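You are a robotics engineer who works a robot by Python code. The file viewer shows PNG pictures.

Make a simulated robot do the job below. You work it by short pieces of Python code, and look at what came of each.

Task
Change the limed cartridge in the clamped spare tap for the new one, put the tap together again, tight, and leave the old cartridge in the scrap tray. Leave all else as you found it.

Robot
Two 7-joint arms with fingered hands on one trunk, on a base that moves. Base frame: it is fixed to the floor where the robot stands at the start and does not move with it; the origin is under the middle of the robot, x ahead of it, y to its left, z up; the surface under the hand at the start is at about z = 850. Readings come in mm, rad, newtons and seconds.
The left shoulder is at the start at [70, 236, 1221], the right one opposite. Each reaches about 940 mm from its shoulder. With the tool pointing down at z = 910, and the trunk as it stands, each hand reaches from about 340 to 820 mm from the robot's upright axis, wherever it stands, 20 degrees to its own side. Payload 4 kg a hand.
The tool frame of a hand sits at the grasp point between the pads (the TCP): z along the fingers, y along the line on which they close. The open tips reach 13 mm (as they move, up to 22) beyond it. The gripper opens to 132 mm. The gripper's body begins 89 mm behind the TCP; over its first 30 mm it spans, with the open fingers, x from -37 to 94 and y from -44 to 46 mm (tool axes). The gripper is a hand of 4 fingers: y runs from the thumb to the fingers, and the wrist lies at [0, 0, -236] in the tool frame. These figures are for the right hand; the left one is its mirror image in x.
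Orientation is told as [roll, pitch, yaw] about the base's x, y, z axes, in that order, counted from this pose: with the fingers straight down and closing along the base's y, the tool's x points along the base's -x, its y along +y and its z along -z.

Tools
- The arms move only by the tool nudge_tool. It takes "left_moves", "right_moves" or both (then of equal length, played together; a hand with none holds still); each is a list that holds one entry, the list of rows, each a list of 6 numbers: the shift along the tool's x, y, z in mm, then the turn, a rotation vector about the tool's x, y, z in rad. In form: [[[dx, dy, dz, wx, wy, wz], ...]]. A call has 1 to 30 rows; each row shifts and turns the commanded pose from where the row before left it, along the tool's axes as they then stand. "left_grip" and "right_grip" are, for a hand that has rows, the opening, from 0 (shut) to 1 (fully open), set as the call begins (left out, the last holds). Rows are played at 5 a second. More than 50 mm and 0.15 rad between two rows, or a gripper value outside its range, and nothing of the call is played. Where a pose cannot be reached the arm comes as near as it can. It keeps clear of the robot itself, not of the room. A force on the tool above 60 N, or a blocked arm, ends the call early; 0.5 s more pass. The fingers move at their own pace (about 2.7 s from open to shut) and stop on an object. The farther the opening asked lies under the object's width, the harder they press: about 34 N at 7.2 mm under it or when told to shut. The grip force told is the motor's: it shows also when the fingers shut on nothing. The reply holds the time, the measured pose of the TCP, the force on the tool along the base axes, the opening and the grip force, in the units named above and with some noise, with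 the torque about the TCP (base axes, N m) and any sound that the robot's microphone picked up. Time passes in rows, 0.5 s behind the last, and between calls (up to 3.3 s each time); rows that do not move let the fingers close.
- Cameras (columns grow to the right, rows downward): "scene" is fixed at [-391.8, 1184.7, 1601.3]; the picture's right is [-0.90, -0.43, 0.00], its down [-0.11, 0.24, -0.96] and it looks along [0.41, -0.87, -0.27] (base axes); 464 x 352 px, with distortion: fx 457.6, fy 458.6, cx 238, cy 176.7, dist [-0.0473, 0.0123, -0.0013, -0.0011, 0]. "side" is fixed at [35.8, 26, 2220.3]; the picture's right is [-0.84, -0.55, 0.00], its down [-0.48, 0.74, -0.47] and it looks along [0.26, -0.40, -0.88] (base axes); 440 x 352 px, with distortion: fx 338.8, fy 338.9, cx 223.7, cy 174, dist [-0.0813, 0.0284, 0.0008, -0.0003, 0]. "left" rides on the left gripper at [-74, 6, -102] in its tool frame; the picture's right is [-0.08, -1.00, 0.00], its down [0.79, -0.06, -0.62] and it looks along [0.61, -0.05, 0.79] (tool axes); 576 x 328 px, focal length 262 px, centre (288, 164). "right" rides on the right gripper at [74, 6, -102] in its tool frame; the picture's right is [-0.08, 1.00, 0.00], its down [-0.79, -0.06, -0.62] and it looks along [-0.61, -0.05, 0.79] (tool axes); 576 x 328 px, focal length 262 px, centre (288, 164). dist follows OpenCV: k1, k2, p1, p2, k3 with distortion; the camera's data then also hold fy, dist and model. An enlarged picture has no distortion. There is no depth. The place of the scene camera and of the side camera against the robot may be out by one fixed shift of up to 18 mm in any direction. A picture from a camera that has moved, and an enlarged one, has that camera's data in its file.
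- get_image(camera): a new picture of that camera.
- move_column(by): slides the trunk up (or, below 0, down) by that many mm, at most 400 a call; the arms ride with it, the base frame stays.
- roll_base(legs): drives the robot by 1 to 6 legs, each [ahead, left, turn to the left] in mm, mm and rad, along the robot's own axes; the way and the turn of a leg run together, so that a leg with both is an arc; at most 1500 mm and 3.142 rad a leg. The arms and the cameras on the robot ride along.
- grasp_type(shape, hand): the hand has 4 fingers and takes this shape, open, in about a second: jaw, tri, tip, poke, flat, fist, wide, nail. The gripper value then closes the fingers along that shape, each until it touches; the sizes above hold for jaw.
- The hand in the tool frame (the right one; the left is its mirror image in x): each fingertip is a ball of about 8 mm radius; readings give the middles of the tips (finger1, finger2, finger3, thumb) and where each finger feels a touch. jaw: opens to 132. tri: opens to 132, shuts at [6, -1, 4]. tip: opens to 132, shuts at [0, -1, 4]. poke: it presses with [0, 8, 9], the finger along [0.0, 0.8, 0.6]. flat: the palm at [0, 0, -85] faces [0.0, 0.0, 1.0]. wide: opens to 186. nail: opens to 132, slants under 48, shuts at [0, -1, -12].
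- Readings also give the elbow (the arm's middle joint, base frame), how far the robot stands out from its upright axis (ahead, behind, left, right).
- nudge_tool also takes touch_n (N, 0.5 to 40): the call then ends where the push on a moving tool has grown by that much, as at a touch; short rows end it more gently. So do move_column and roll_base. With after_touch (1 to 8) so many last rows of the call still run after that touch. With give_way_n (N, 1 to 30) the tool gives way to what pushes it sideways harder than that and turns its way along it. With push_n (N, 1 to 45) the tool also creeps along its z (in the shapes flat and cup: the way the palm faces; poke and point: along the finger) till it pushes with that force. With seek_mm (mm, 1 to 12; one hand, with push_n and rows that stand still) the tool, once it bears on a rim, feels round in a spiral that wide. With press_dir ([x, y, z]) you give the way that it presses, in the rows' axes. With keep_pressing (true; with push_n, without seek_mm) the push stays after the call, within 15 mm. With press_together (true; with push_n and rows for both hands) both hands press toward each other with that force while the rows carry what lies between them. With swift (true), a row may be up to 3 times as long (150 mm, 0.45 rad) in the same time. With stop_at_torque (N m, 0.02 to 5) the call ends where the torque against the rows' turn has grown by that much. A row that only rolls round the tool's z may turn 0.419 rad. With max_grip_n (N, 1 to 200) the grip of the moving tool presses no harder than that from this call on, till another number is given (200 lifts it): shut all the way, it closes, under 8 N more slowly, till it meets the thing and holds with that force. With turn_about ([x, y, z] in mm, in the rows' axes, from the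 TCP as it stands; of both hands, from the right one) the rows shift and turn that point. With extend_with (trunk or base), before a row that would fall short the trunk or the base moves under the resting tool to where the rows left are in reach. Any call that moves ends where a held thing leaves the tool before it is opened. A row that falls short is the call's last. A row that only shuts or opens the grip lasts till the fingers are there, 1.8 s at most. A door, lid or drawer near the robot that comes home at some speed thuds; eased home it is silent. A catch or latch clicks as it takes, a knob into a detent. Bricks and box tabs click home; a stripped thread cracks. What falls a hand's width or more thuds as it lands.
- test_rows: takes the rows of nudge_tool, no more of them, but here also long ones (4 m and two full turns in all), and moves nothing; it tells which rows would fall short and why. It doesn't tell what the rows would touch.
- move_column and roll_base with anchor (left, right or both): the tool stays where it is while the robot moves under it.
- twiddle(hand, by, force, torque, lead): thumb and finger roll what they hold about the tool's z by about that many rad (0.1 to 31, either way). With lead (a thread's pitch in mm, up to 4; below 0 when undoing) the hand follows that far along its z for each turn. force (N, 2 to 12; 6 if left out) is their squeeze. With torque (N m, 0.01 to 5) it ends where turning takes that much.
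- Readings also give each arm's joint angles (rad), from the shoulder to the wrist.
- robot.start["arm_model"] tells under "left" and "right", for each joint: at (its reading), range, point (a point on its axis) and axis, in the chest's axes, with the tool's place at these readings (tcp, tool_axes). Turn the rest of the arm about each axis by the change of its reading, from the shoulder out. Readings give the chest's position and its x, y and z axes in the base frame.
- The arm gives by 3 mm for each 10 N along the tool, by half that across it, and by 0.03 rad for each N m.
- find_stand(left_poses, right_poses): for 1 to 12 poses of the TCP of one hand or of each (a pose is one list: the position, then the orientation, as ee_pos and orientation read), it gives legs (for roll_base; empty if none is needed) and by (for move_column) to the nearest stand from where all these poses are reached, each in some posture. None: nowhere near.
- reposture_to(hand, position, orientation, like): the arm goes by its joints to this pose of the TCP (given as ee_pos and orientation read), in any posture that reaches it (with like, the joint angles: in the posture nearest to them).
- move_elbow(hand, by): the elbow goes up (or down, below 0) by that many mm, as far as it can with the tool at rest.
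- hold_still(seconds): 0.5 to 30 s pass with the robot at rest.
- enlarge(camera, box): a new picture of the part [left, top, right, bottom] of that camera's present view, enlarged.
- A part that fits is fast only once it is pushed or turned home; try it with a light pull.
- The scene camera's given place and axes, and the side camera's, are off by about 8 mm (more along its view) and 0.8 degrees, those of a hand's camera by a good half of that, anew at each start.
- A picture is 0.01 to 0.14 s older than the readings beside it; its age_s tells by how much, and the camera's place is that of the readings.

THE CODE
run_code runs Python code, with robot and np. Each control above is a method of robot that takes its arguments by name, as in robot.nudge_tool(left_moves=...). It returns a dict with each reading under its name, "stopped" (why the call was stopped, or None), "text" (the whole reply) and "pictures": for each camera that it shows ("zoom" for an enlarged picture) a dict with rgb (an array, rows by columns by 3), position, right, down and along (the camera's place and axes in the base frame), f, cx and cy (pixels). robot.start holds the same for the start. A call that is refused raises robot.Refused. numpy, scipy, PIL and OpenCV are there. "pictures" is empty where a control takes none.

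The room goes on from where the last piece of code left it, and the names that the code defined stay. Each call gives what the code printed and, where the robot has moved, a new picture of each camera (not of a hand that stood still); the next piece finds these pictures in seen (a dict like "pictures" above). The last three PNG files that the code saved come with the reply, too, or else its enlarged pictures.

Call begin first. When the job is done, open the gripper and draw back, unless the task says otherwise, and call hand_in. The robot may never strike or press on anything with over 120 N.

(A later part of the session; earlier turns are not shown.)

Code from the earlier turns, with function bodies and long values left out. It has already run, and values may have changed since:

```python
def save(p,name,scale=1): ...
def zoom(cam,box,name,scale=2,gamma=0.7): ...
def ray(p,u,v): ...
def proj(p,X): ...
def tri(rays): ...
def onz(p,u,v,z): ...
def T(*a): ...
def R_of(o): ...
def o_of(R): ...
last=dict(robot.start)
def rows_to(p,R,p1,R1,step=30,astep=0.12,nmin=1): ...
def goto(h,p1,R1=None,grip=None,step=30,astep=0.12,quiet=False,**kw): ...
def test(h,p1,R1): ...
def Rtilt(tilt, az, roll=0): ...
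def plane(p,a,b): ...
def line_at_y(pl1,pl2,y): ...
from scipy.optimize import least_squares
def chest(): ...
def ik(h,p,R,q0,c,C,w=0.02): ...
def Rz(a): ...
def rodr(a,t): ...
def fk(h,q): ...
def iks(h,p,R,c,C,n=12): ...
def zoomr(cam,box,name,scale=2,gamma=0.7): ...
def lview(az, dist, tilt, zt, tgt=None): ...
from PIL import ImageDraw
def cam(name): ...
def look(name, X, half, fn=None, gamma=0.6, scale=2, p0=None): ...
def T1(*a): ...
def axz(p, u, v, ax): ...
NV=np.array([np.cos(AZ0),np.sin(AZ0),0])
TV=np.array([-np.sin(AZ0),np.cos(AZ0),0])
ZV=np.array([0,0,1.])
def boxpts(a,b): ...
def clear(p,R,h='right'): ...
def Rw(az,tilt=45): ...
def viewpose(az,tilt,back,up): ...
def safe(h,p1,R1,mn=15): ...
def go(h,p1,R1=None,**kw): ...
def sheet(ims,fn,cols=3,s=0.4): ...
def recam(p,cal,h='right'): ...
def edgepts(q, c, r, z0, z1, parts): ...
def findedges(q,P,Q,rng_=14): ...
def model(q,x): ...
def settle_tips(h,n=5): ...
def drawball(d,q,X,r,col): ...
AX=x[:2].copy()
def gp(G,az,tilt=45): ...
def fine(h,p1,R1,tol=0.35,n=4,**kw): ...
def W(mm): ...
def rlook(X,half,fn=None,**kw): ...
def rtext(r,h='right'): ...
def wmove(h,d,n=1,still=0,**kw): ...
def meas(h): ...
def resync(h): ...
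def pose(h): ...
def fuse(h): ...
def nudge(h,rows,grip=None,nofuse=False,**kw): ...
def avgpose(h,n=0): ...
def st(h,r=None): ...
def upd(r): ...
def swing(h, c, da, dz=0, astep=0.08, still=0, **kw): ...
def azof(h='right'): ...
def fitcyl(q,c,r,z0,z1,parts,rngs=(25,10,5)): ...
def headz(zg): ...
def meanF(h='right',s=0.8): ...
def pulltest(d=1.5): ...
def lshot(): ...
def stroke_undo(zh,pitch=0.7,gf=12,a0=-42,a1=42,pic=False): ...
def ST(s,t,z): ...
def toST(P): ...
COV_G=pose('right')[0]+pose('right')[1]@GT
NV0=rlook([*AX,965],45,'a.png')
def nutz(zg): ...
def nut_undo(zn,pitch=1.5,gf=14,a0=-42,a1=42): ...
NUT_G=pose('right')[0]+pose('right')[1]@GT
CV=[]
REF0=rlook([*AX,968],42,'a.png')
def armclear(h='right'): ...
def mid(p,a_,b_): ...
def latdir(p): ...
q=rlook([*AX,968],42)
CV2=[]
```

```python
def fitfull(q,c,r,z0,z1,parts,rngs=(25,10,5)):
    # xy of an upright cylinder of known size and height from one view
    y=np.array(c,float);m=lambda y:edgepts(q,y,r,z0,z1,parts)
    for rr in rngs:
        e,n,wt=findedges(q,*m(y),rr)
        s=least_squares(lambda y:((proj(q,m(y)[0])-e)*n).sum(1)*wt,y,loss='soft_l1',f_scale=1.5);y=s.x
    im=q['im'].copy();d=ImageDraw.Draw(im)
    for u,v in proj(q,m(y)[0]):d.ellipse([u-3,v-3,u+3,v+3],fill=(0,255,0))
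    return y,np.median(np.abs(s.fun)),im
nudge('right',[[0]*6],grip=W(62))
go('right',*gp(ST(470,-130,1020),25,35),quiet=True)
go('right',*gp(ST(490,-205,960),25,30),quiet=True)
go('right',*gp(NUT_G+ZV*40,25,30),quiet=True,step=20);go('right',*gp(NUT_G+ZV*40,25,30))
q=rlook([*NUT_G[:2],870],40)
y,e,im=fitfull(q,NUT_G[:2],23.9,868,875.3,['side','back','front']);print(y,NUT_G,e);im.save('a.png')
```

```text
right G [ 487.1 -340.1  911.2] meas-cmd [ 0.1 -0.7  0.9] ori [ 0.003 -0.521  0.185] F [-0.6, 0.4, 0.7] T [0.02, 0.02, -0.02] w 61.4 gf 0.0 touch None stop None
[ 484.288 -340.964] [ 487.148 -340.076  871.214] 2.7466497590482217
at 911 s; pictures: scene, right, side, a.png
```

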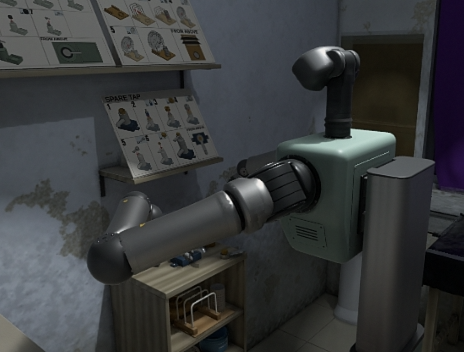

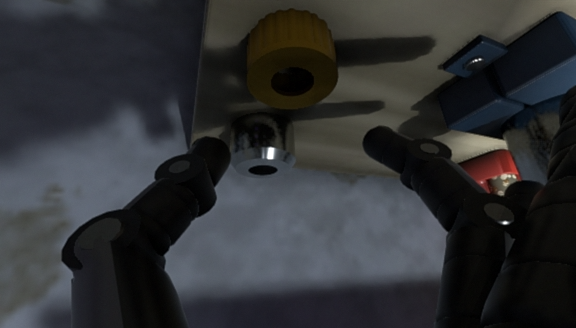

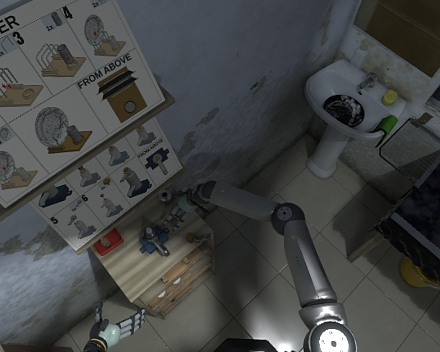

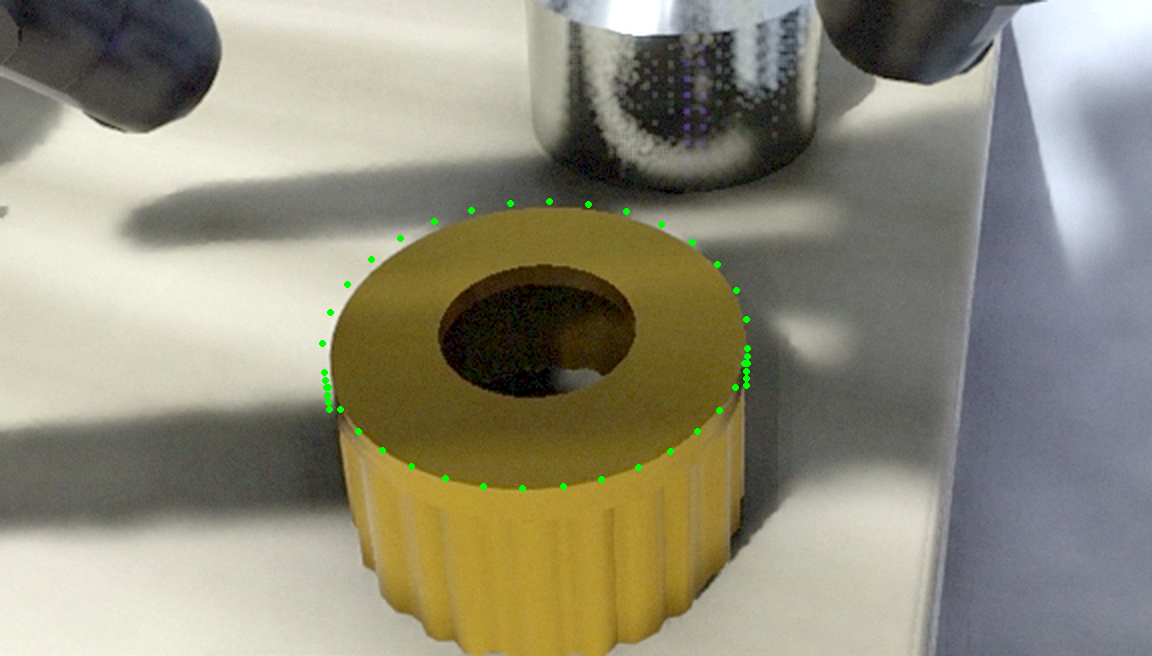

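```python
NG=np.array([486.2,-340.7,870.8])
go('right',*gp(NG,25,30),step=8,touch_n=4);go('right',*gp(NG,25,30),touch_n=4)
r=nudge('right',[[0]*6]*6,grip=W(34),max_grip_n=18);st('right')
wmove('right',[0,0,30],n=5);st('right')
q0=rlook(NG+ZV*22,45)
go('right',*gp(ST(500,-205,940),25,30),step=15,quiet=True)
go('right',*gp(ST(470,-190,1000),20,30),step=15,quiet=True)
go('right',*gp(ST(470,-100,1028),5,30),step=15,astep=0.06,quiet=True)
go('right',*gp([*AX,1028],0,30),step=10,astep=0.06,touch_n=3);go('right',*gp([*AX,1028],0,30))
print(clear(*pose('right')),armclear())
q=rlook([*AX,995],50,'a.png');L=look('left',[*AX,990],50,'b.png')
```

```text
right G [ 486.5 -340.7  870.9] meas-cmd [ 0.8 -0.   0.3] ori [ 0.006 -0.524  0.186] F [0.3, -0.3, -0.6] T [-0.02, -0.01, 0.0] w 61.4 gf 0.0 touch None stop None
right G [ 486.2 -340.7  870.8] meas-cmd [1.  0.1 0.3] ori [ 0.006 -0.524  0.186] F [-0.3, -1.0, -0.2] T [0.0, -0.03, -0.01] w 61.4 gf 0.1 touch None stop None
right G [ 486.2 -340.7  870.8] meas-cmd [1.  0.  0.5] ori [ 0.006 -0.524  0.186] F [0.7, -0.9, 1.1] T [0.03, -0.01, 0.02] w 40.6 gf 17.8 touch [None, [1.3, 21.9, 5.8], None, [0.1, -24.1, 3.7]] stop None
right G [ 486.  -340.5  901. ] meas-cmd [-0.7  0.7  0.6] ori [ 0.001 -0.521  0.184] F [-0.5, -0.5, -1.6] T [-0.06, 0.04, 0.0] w 40.6 gf 18.2 touch [None, [1.0, 22.2, 5.6], None, [0.0, -23.9, 3.6]] stop None
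right G [ 497.5 -174.1 1028.3] meas-cmd [ 0.5 -1.5  0.7] ori [ 0.001 -0.523 -0.25 ] F [-0.2, -0.3, -0.3] T [0.0, 0.0, 0.01] w 40.6 gf 17.4 touch [None, [1.2, 22.0, 4.8], None, [-0.7, -23.5, 4.3]] stop None
right G [ 497.4 -173.4 1027.8] meas-cmd [ 0.2  0.4 -0.6] ori [-0.001 -0.523 -0.25 ] F [-0.6, -0.4, -0.4] T [0.03, 0.01, 0.01] w 40.6 gf 17.7 touch [None, [0.9, 22.0, 5.3], None, [-0.5, -24.1, 4.7]] stop None
(27.5, 177.3) 104.1
at 928 s; pictures: scene, right, side, a.png, b.png
```

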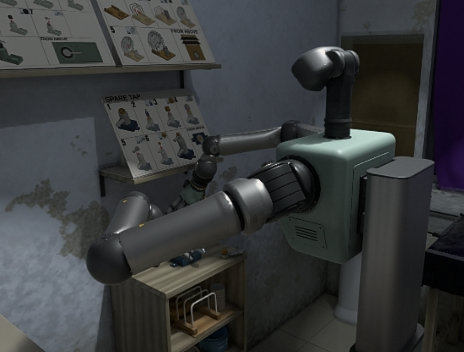

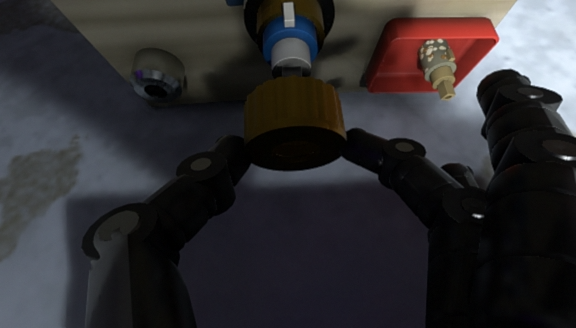

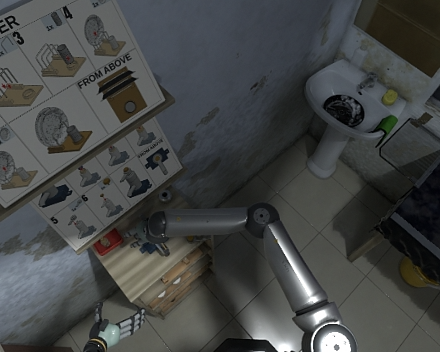

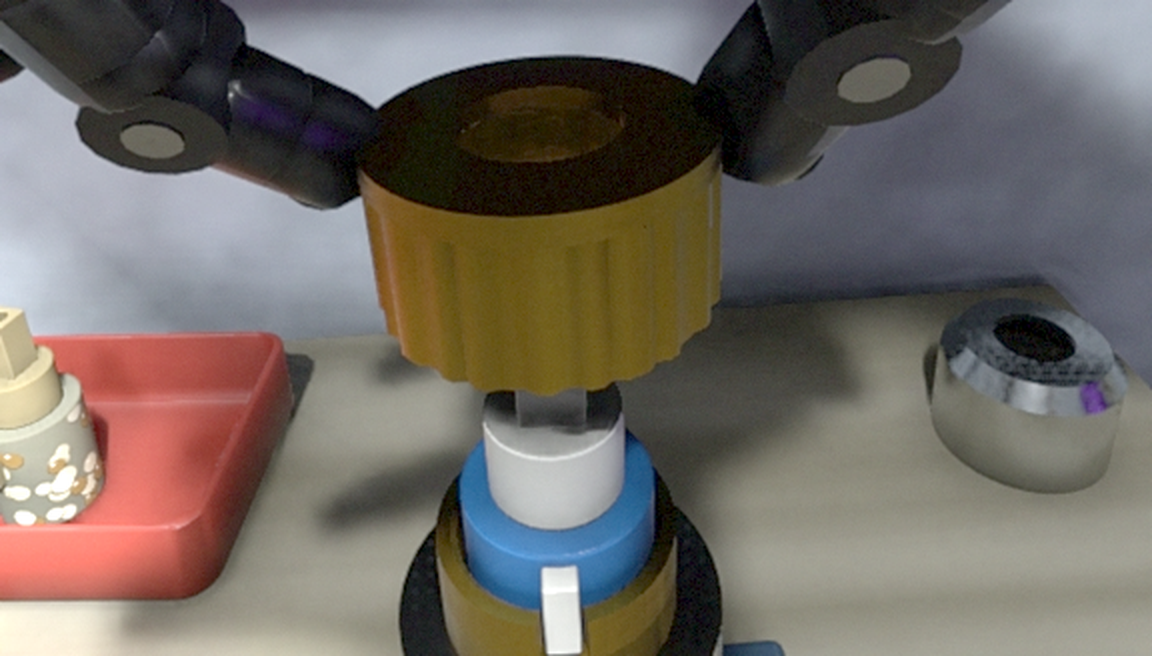

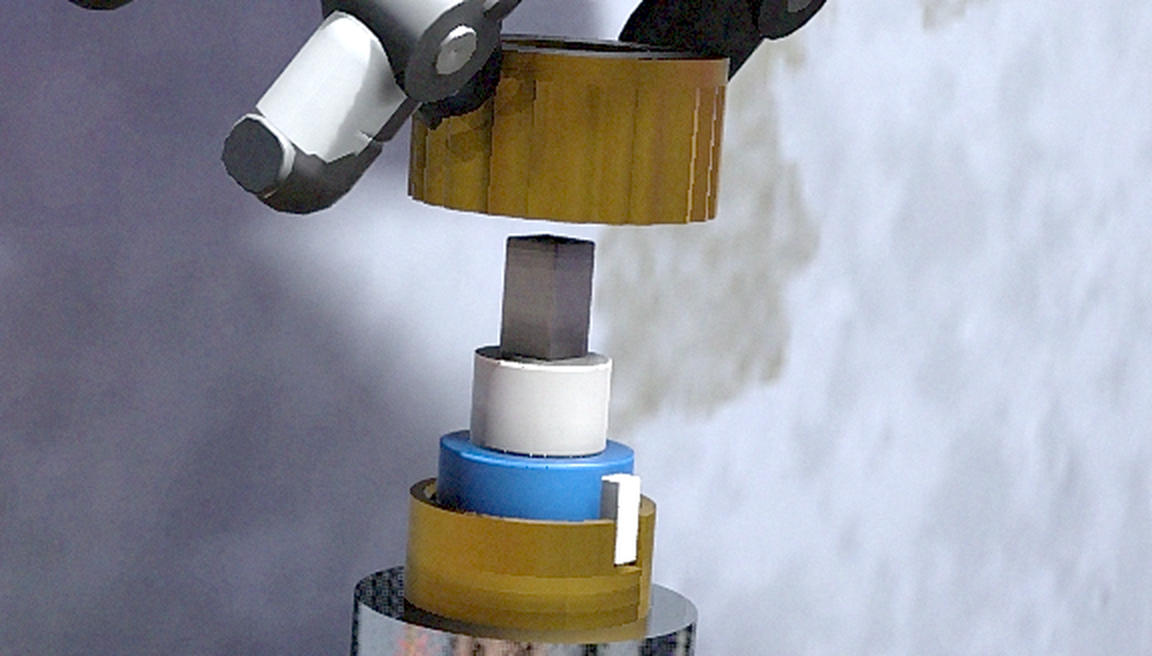

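```python
nR=mid(q,(359,168),(723,140));cR=mid(q,(483,420),(623,408));sR=mid(q,(437,530),(677,520))
nL=mid(L,(408,195),(719,215));cL=mid(L,(475,354),(612,360));sL=mid(L,(410,492),(657,505))
print(nR,cR,sR,'\n',nL,cL,sL)
dxy=np.linalg.solve(np.array([latdir(q),latdir(L)]),[(sR[0]+cR[0])/2-nR[0],(sL[0]+cL[0])/2-nL[0]]);print(dxy)
wmove('right',[*dxy,0],nofuse=True)
r=wmove('right',[0,0,-40],n=14,touch_n=2.5,nofuse=True);st('right')
q=rlook([*AX,972],42,'a.png');L=look('left',[*AX,972],42,'b.png')
```

```text
[  -0.68    23.95  1027.375] [ -0.72  10.68 981.18] [ -0.66  19.2  961.  ] 
 [   1.78   23.49 1007.81] [  3.4    10.42  984.405] [  3.61   18.9   962.605]
[ 2.088 -0.56 ]
right G [ 499.5 -174.   987.8] meas-cmd [ 0.5 -1.  -0. ] ori [-0.001 -0.523 -0.25 ] F [0.2, 0.2, -1.7] T [-0.05, 0.03, -0.01] w 40.6 gf 18.2 touch [None, [1.6, 21.8, 4.9], None, [0.6, -24.0, 3.8]] stop None
at 932 s; pictures: scene, right, side, a.png, b.png
```

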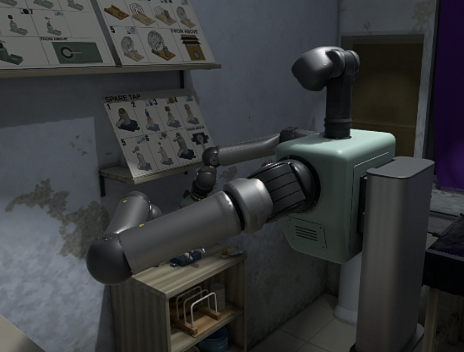

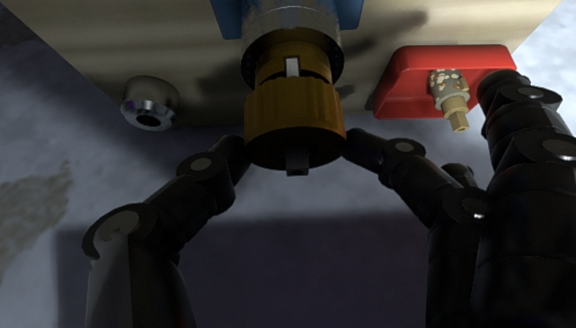

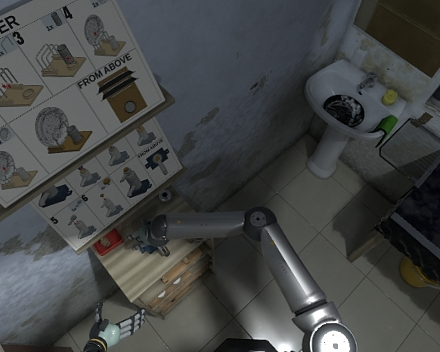

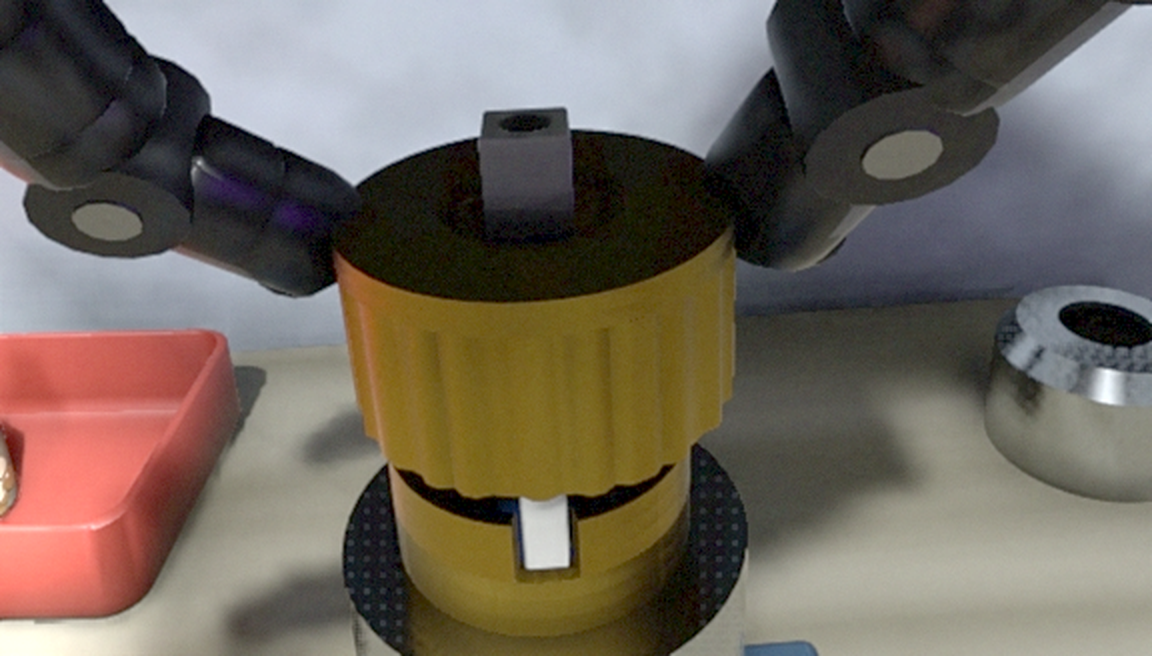

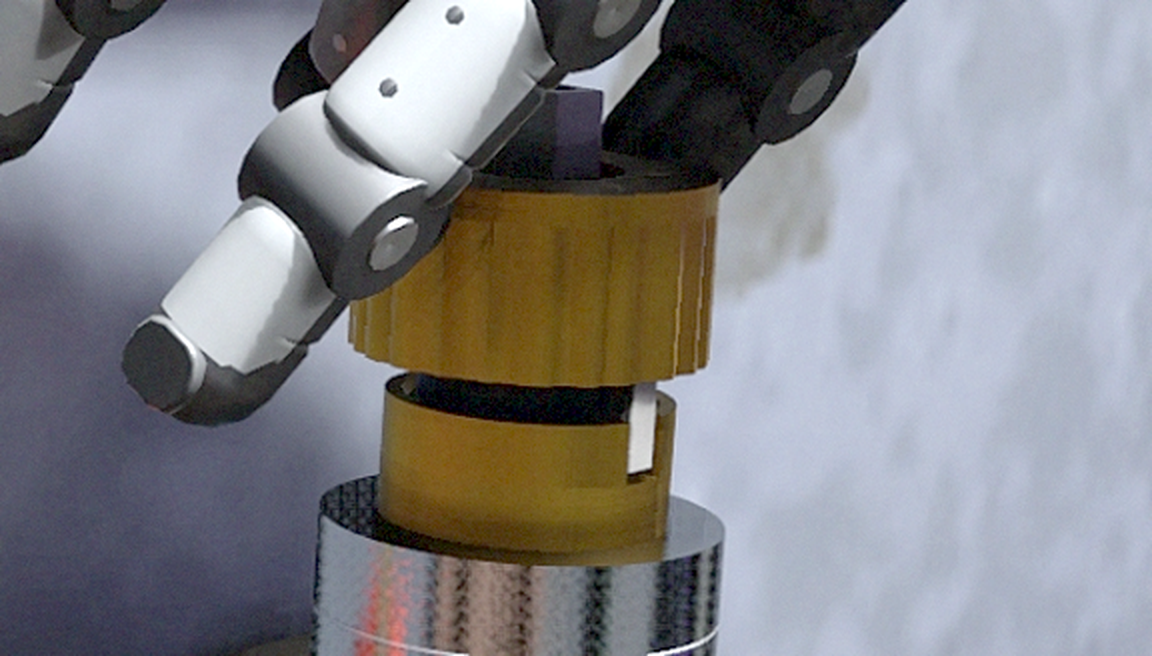

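```python
nR=mid(q,(334,245),(735,212));sR=mid(q,(390,475),(691,460));tR=mid(q,(479,136),(571,131))
nL=mid(L,(349,335),(709,360));sL=mid(L,(384,388),(676,402))
print(nR,sR,tR,'\n',nL,sL)
dxy=np.linalg.solve(np.array([latdir(q),latdir(L)]),[sR[0]-nR[0],sL[0]-nL[0]]);print(dxy)
wmove('right',[*dxy,0],nofuse=True)
r=wmove('right',[0,0,-19],n=19,touch_n=2.5,nofuse=True);st('right');print(meanF())
q=rlook([*AX,968],42,'a.png');L=look('left',[*AX,968],42,'b.png')
```

```text
[ -0.59   23.44  989.365] [ -0.04  19.65 954.4 ] [  0.07   5.28 999.16] 
 [  4.365  23.245 968.795] [  3.875  18.875 962.52 ]
[-0.849  0.792]
right G [ 498.9 -173.   974.2] meas-cmd [0. 0. 0.] ori [ 0.003 -0.523 -0.251] F [-2.0, 1.2, -0.6] T [0.07, 0.0, -0.01] w 40.5 gf 18.2 touch [None, [0.8, 22.3, 6.2], None, [0.0, -22.6, 4.1]] stop stopped in row 15 (right hand): the force on the tool changed by as much as was asked; the commanded pose now lies on the row's line, as far along as the tool got
[-1.2   0.25 -0.21]
at 936 s; pictures: scene, right, side, a.png, b.png
```

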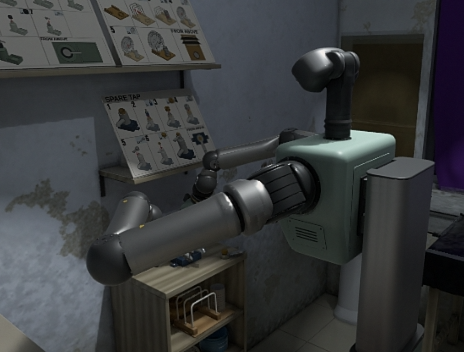

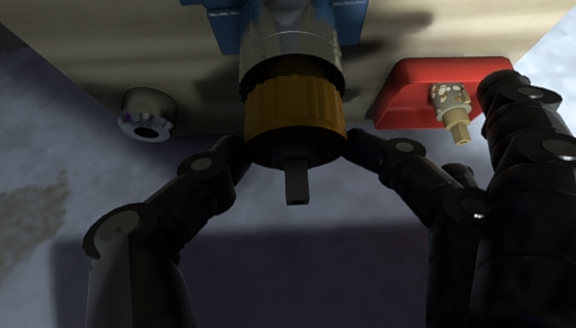

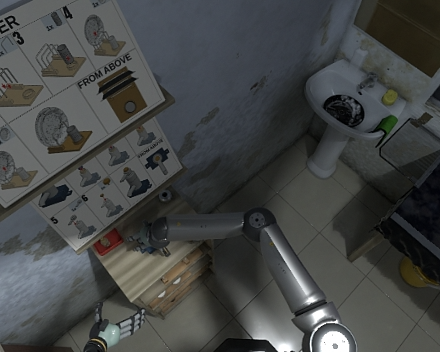

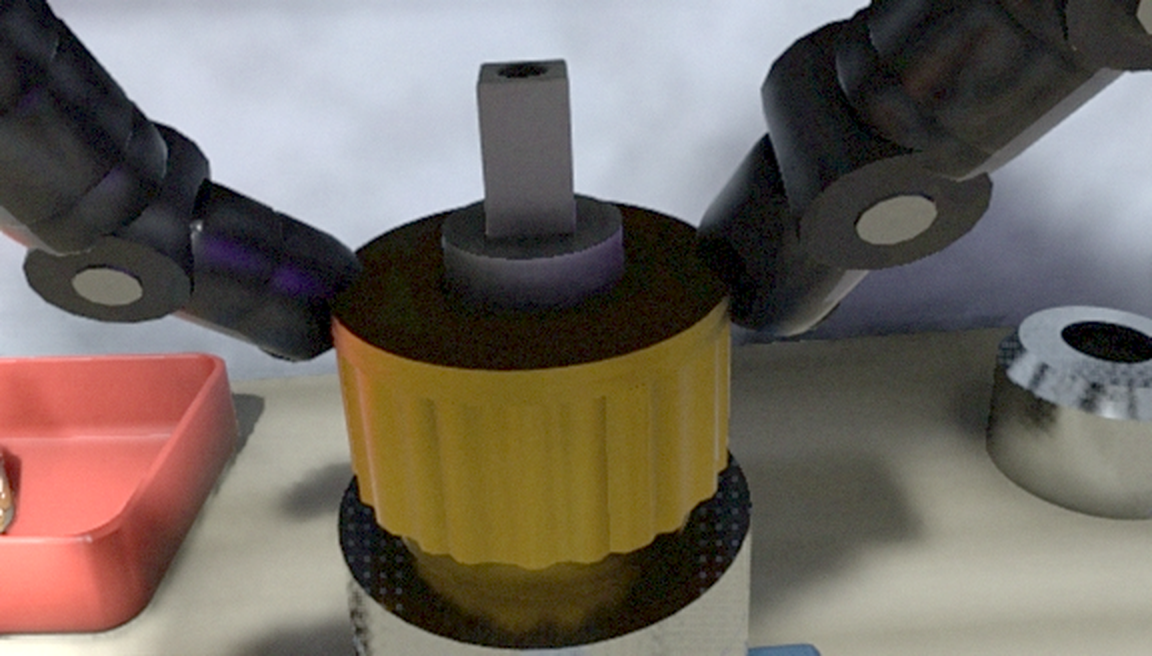

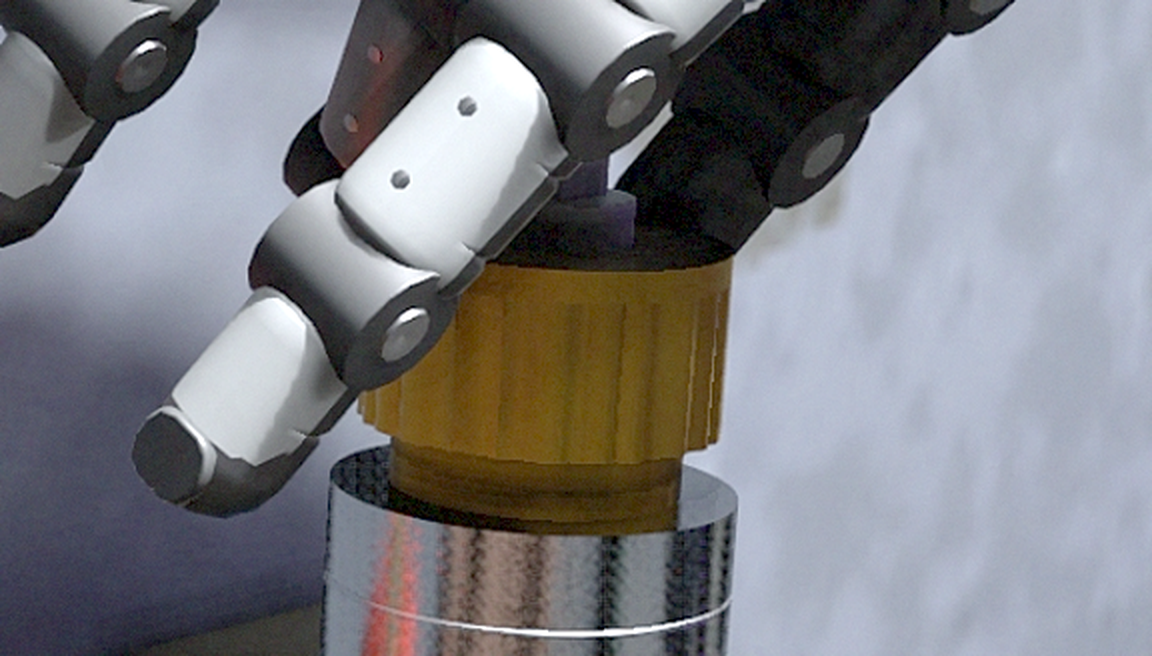

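```python
wmove('right',[0,0,-1],nofuse=True)
nudge('right',[[0]*6]*3,grip=W(60));resync('right')
go('right',*gp([*AX,967],0,45),astep=0.06)
z0=nutz(977);print(z0[:5])
swing('right',AX,np.radians(-42),astep=0.1,still=1)
z1_=nutz(977);print(z1_[:5]);L=look('left',[*AX,968],42,'b.png')
swing('right',AX,np.radians(84),astep=0.12,still=1)
z2_=nutz(977);print(z2_[:5])
sheet([z0[5]['im'].crop((280,0,820,656)),z1_[5]['im'].crop((280,0,820,656)),z2_[5]['im'].crop((280,0,820,656))],'a.png',3,0.9)
```

```text
right G [ 497.  -174.2  967.1] meas-cmd [-0.3 -0.6  0.1] ori [-0.005 -0.788 -0.251] F [0.1, -0.7, -0.6] T [-0.01, 0.0, 0.0] w 60.4 gf 0.1 touch None stop None
(np.float64(977.7884369368611), np.float64(0.6083799142404527), array([ 0.091, -0.212]), np.float64(1.771687372282544), np.float64(1.123885994179206))
(np.float64(975.8103974650138), np.float64(-1.1266527455651671), array([-1.338,  0.613]), np.float64(1.5095825456532248), np.float64(0.7696939744806004))
(np.float64(976.3872556412862), np.float64(0.8390018090619713), array([ 0.107, -0.073]), np.float64(1.6908576491468992), np.float64(1.5515631276020767))
at 946 s; pictures: scene, right, side, b.png, a.png
```

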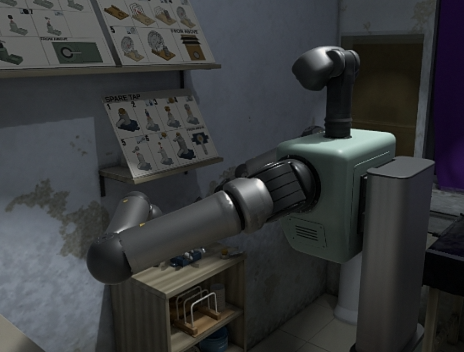

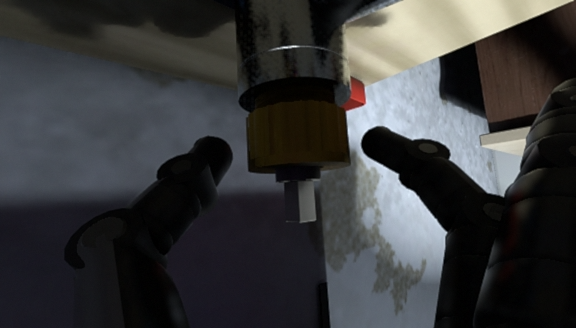

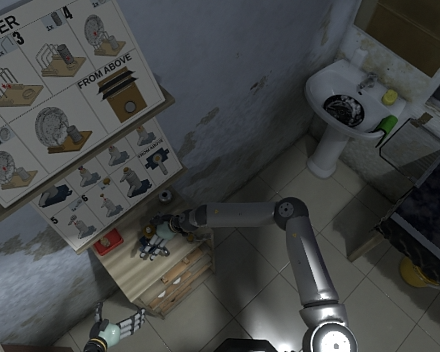

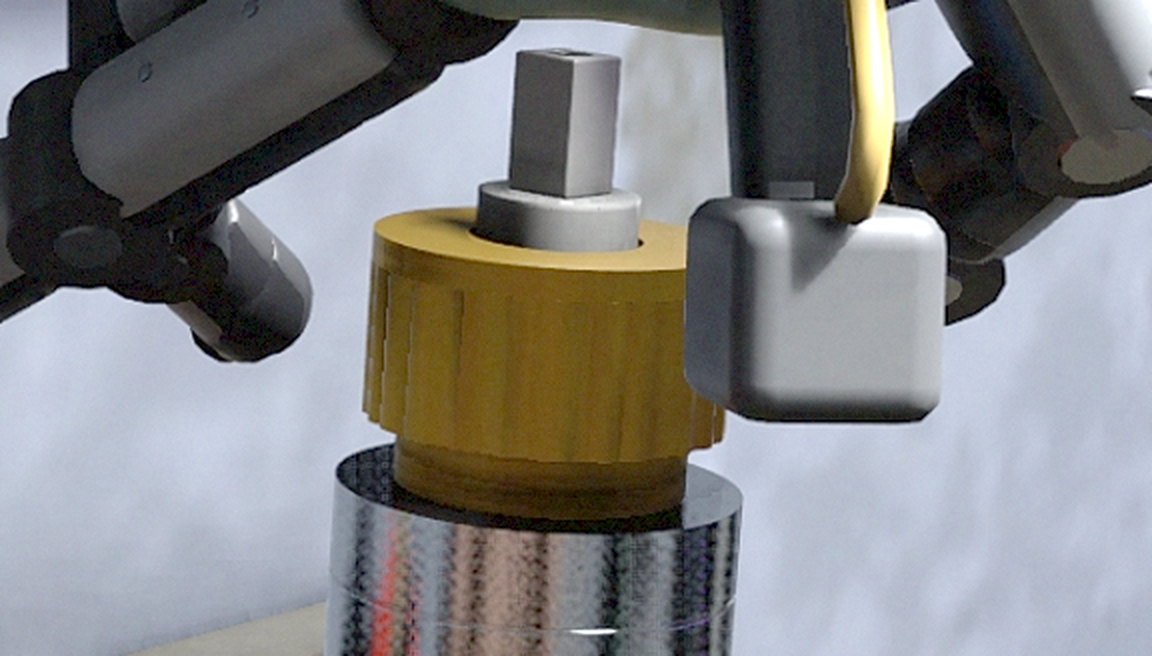

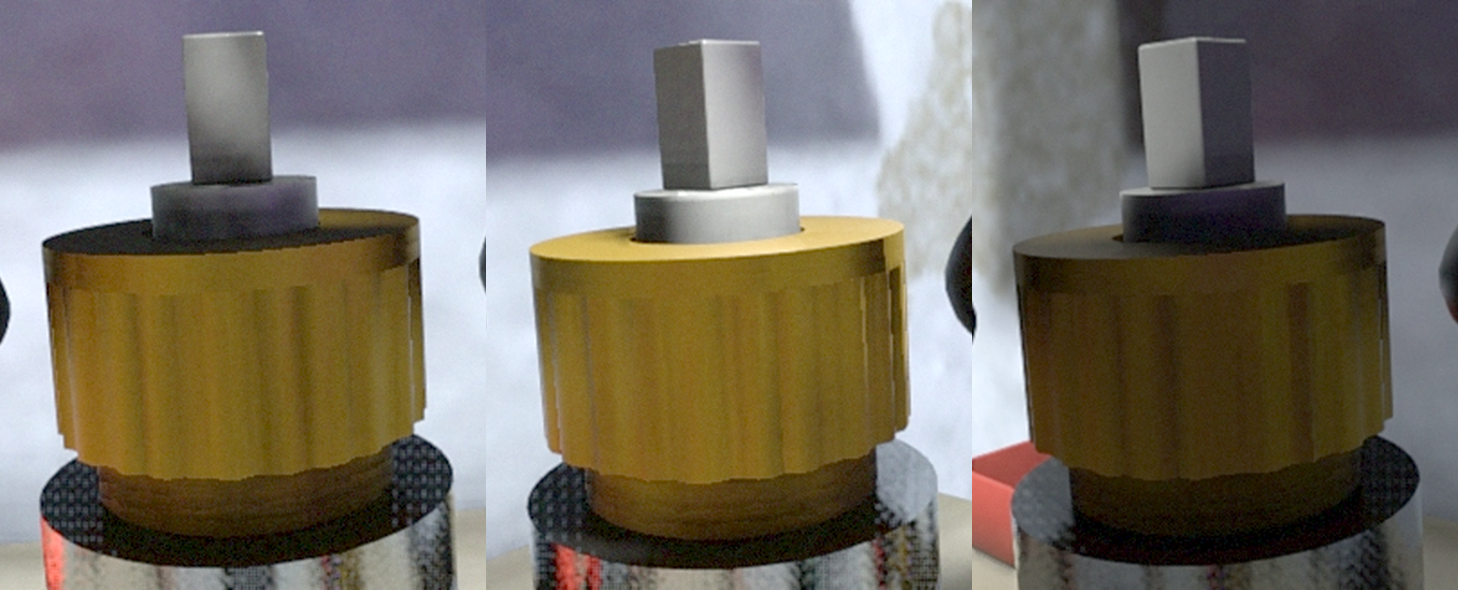

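```python
go('right',*gp([*AX,965],42,45),quiet=True)
r=nudge('right',[[0]*6]*5,grip=W(36),max_grip_n=14);st('right')
wmove('right',[0,0,-2],nofuse=True);print(meanF())
for i in range(4):
    r=swing('right',AX,np.radians(-21),dz=-1.5*21/360,astep=0.06,nofuse=True,stop_at_torque=0.25);print(round(azof(),1),r['right_force'],r['right_ft_torque'],r['right_width'],r['stopped'])
    if r['stopped']:break
wmove('right',[0,0,2],nofuse=True);print('pull',pulltest(3.5))
nudge('right',[[0]*6]*3,grip=W(60))
z=nutz(975.5);print(z[:5]);z[5]['im'].save('a.png');nin=84
```

```text
right G [ 497.6 -172.9  965.3] meas-cmd [0.7 1.2 0.4] ori [ 0.002 -0.782  0.489] F [-0.2, 1.2, 0.4] T [0.02, 0.02, 0.0] w 41.7 gf 13.7 touch [None, [0.5, 22.8, 4.7], None, [0.0, -22.3, 3.1]] stop None
[1.   1.38 1.19]
21.1 [1.2, 3.4, 3.5] [0.0, -0.01, 0.03] 41.7 None
0.1 [-0.8, 0.5, 0.2] [0.01, 0.0, 0.05] 41.6 None
-20.9 [0.9, 2.9, 3.2] [0.02, -0.04, 0.08] 41.4 None
-41.9 [1.0, 1.5, 0.5] [-0.02, -0.01, 0.02] 41.4 None
pull [ 0.5  0.7 -6.8]
(np.float64(975.6450514394608), np.float64(0.39436477352912486), array([0.193, 0.462]), np.float64(1.7134895415841274), np.float64(1.0006755574886674))
at 962 s; pictures: scene, right, side, a.png
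```

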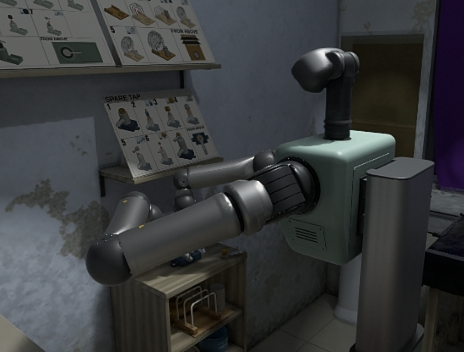

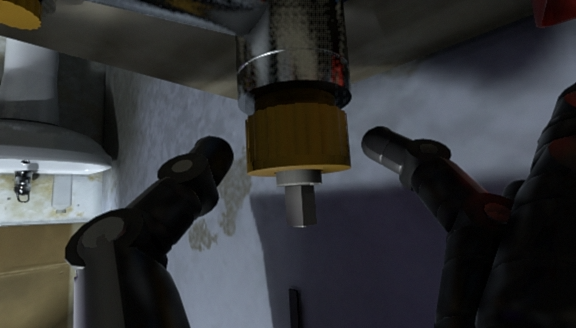

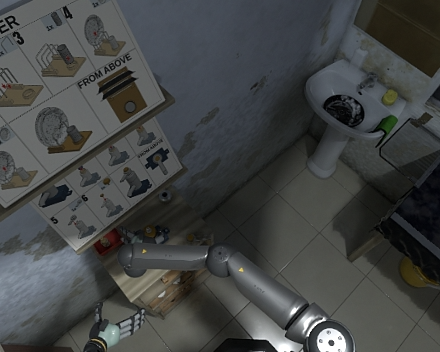

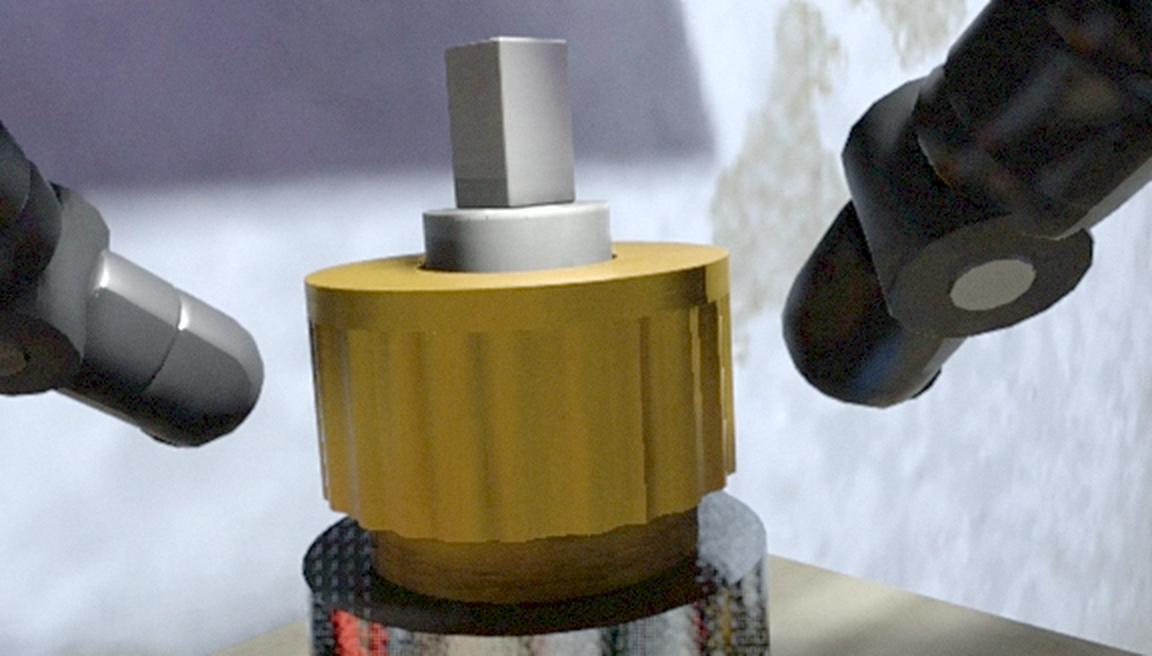

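```python
def nut_do(zn,gf=14,a0=42,a1=-42,lim=0.2):
    swing('right',AX,np.radians(a0-azof()),astep=0.13,still=1)
    go('right',*gp([*AX,zn-11],a0),quiet=True)
    r=nudge('right',[[0]*6]*4,grip=W(36),max_grip_n=gf);T0=r['right_ft_torque'][2]
    r=swing('right',AX,np.radians(a1-a0),dz=1.5*(a1-a0)/360,astep=0.08,nofuse=True,stop_at_torque=lim)
    out=(round(azof()),T0,r['right_force'],r['right_ft_torque'],r['right_width'],r['stopped']);stp=r['stopped']
    if stp: print(out);return zn,stp,None
    nudge('right',[[0]*6]*3,grip=W(60))
    z=nutz(zn-0.35);print(nin+84,'z %.2f'%z[0],*out)
    return (z[0] if abs(z[0]-zn)<1.5 else zn-0.35),None,z[5]
zn=975.6
for i in range(10):
    zn,stp,q=nut_do(zn)
    if stp:break
    nin+=84
if q:q['im'].save('a.png')
```

```text
168 z 975.40 -42 0.05 [0.5, 0.9, 0.5] [0.03, -0.02, 0.08] 41.7 None
252 z 974.98 -42 -0.03 [0.2, 1.9, -0.1] [0.04, 0.0, 0.05] 42.4 None
336 z 974.58 -42 0.03 [-0.8, 2.2, 0.1] [0.0, -0.01, 0.03] 40.8 None
420 z 974.35 -42 0.02 [-4.8, 0.1, 1.6] [0.0, 0.04, 0.05] 41.4 None
504 z 973.97 -42 0.01 [-0.9, -0.1, -0.4] [-0.02, -0.02, 0.04] 42.1 None
588 z 973.64 -42 0.06 [0.5, 4.7, 0.3] [0.02, 0.0, 0.05] 41.6 None
672 z 973.32 -42 0.0 [-2.9, 0.6, -0.4] [-0.01, 0.02, 0.02] 41.1 None
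756 z 972.92 -42 -0.02 [0.2, 0.9, 0.4] [-0.01, 0.01, 0.02] 41.7 None
840 z 972.67 -42 0.0 [-0.1, -1.7, -0.8] [0.02, -0.04, 0.05] 40.9 None
924 z 972.15 -42 0.01 [-2.2, -0.1, -0.4] [-0.04, 0.0, 0.04] 42.0 None
at 1092 s; pictures: scene, right, side, a.png
```

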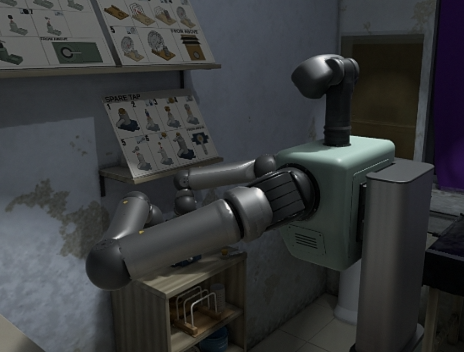

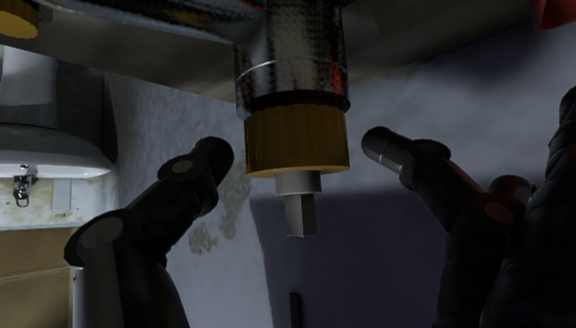

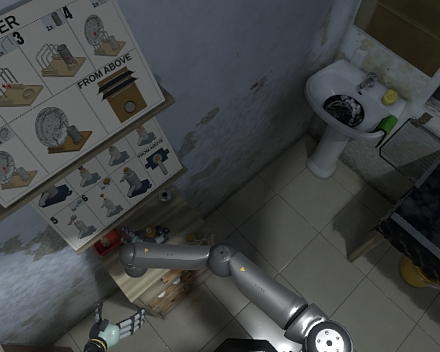

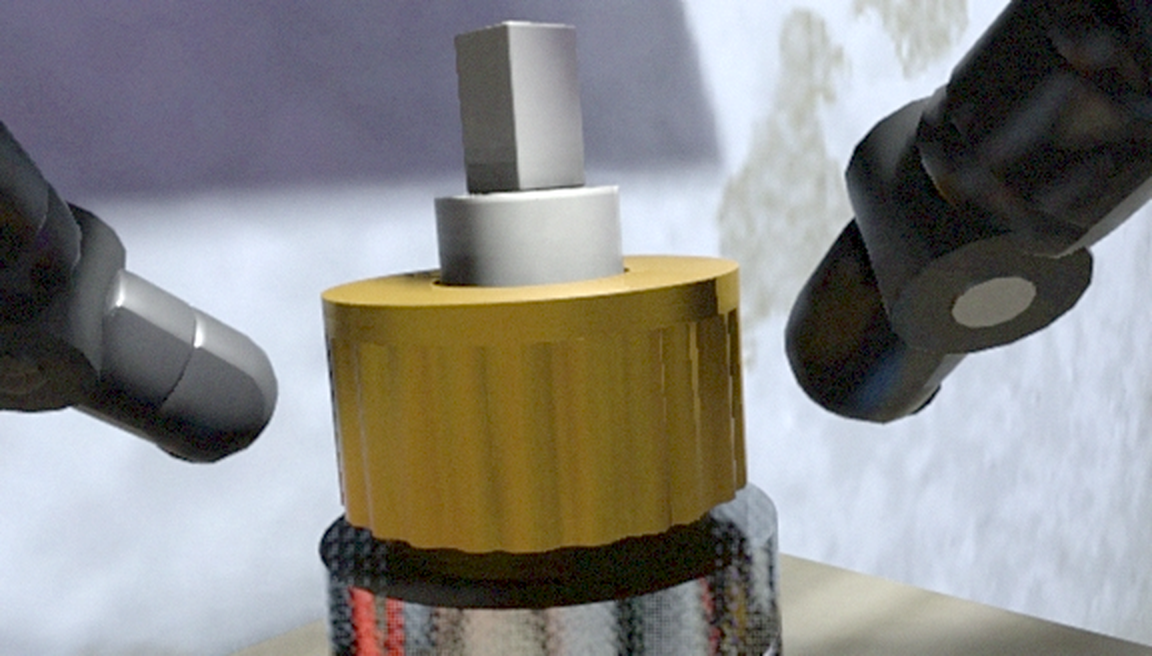

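```python
def meanT(n=3):
    return np.mean([upd(robot.hold_still(seconds=0.5))['right_ft_torque'][2] for i in range(n)])
def tighten(zg,wopen,wshut,gf,target,pitch,step=7,a0=42,a1=-42):
    nudge('right',[[0]*6]*2,grip=W(wopen))
    if abs(a0-azof())>1:swing('right',AX,np.radians(a0-azof()),astep=0.13,still=1)
    go('right',*gp([*AX,zg],a0),quiet=True)
    r=nudge('right',[[0]*6]*5,grip=W(wshut),max_grip_n=gf);log=[(0,round(meanT(2),2))];tot=0;T_=0
    while azof()>a1+1:
        s=step if T_<0.09 else 2.5
        r=swing('right',AX,np.radians(-s),dz=-pitch*s/360,astep=0.03,nofuse=True,stop_at_torque=max(0.08,target-T_+0.05));tot+=s
        T_=(r['right_ft_torque'][2]+2*meanT(2))/3;log.append((tot,round(T_,2)))
        if r['stopped']:log.append('stop')
        if T_>target:break
    print([(a if isinstance(a,str) else (a[0],float(a[1]))) for a in log],last['right_grasp_force'],last['right_force']);return T_
for i in range(3):
    T_=tighten(961,60,32,26,0.28,1.5)
    if T_>0.28:break
z=nutz(971.7);print(z[:5],azof());z[5]['im'].save('a.png')
```

```text
[(0, -0.02), (7, 0.05), (14, 0.05), (21, 0.07), (28, 0.04), (35, 0.03), (42, 0.04), (49, 0.05), (56, 0.03), (63, 0.04), (70, 0.03), (77, 0.04), (84, 0.02)] 26.3 [-1.3, -2.7, 1.2]
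[(0, 0.03), (7, 0.02), (14, 0.05), (21, 0.04), (28, 0.04), (35, 0.05), (42, 0.06), (49, 0.05), (56, 0.05), (63, 0.06), (70, 0.11), (72.5, 0.12), (75.0, 0.11), (77.5, 0.12), (80.0, 0.14), (82.5, 0.14), (85.0, 0.16)] 26.2 [0.2, -4.4, 0.3]
[(0, 0.08), (7, 0.2), (9.5, 0.21), (12.0, 0.24), (14.5, 0.25), (17.0, 0.28), (19.5, 0.26), (22.0, 0.31)] 25.7 [1.4, -4.4, -0.2]
(np.float64(972.0657416054428), np.float64(-0.5452767536758354), array([-0.721,  0.251]), np.float64(1.4493993422209988), np.float64(1.2411472798203378)) 20.105387559940024
at 1192 s; pictures: scene, right, side, a.png
```

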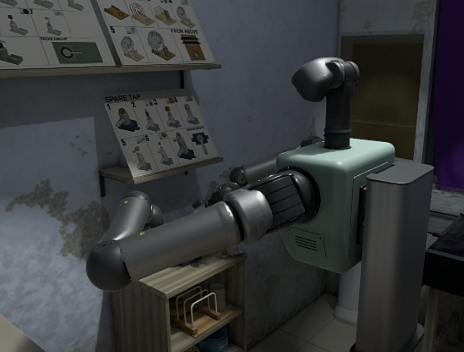

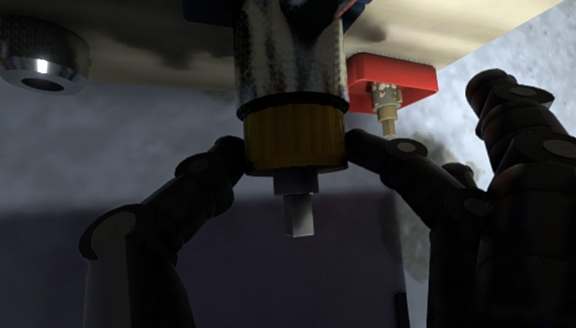

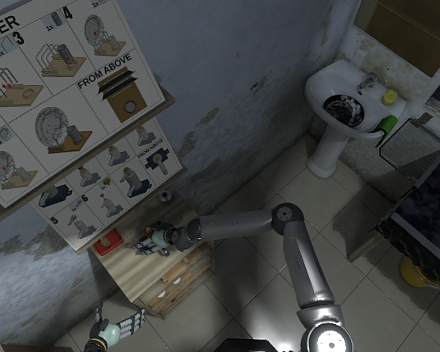

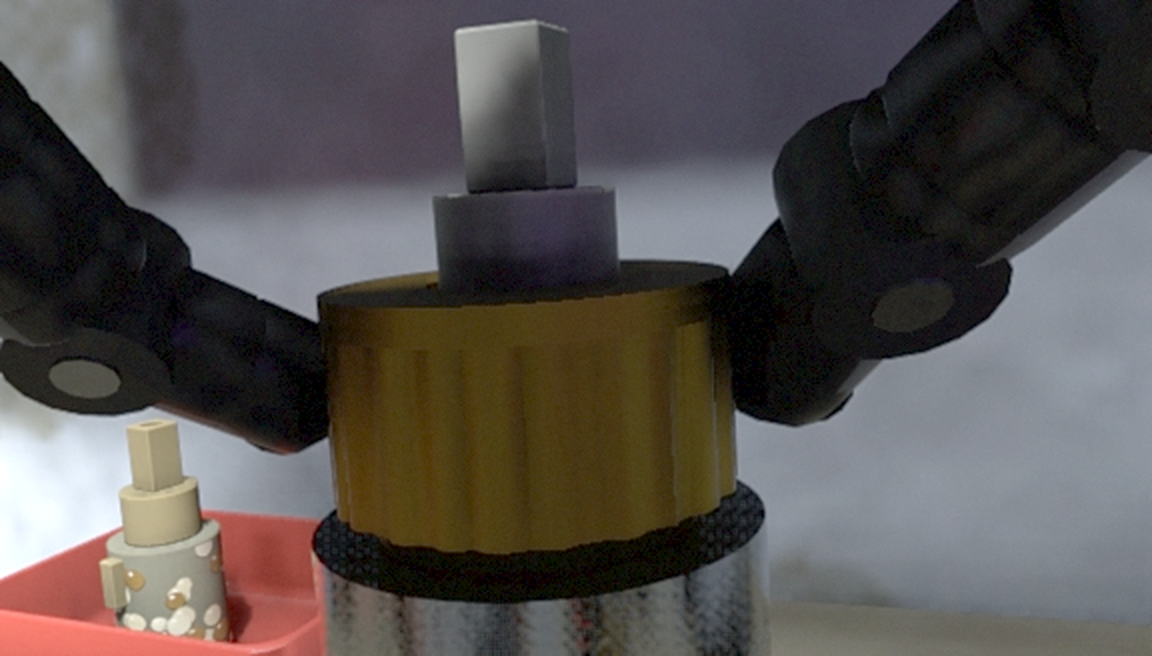

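```python
nudge('right',[[0]*6]*3,grip=W(67))
swing('right',AX,np.radians(-42-azof()),astep=0.12,still=1);go('right',*gp([*AX,960],-42),quiet=True)
z=nutz(971.7);print(z[:5])
q=rlook([*AX,965],45)
sheet([NV0['im'].crop((280,0,820,656)),q['im'].crop((280,0,820,656))],'a.png',2,1.1)
go('right',*gp(np.array([*AX,1025])-15*NV,-10,45),quiet=True,step=15)
go('right',*gp(ST(500,-170,1020),15,42),quiet=True,grip=W(70))
go('right',*gp(ST(590,-200,950),15,42),quiet=True)
go('right',*gp(COV_G+ZV*42,15,42),quiet=True,step=15);go('right',*gp(COV_G+ZV*42,15,42));print(armclear(),last['right_joint angles'],last['chest position'])
q=rlook([*COV_G[:2],875],42)
y,e,im=fitfull(q,COV_G[:2],22.1,880,887,['back','front']);print(y,COV_G,e);im.save('b.png')
```

```text
(np.float64(971.8932293102217), np.float64(-0.018560656208960347), array([-0.291,  0.428]), np.float64(2.19753402124502), np.float64(0.9672014034583649))
right G [ 575.8 -352.8  916.8] meas-cmd [-0.2 -0.7 -0.7] ori [ 0.004 -0.735  0.014] F [-0.3, 1.0, 1.0] T [0.03, -0.02, 0.0] w 69.5 gf 0.0 touch None stop None
103.2 [1.279, 0.463, -1.606, 0.684, -0.529, 0.003, -0.058] [-182.8, 124.3, 1337.2]
[ 572.652 -352.488] [ 575.888 -352.543  874.983] 0.7679987190883752
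at 1205 s; pictures: scene, right, side, a.png, b.png
```

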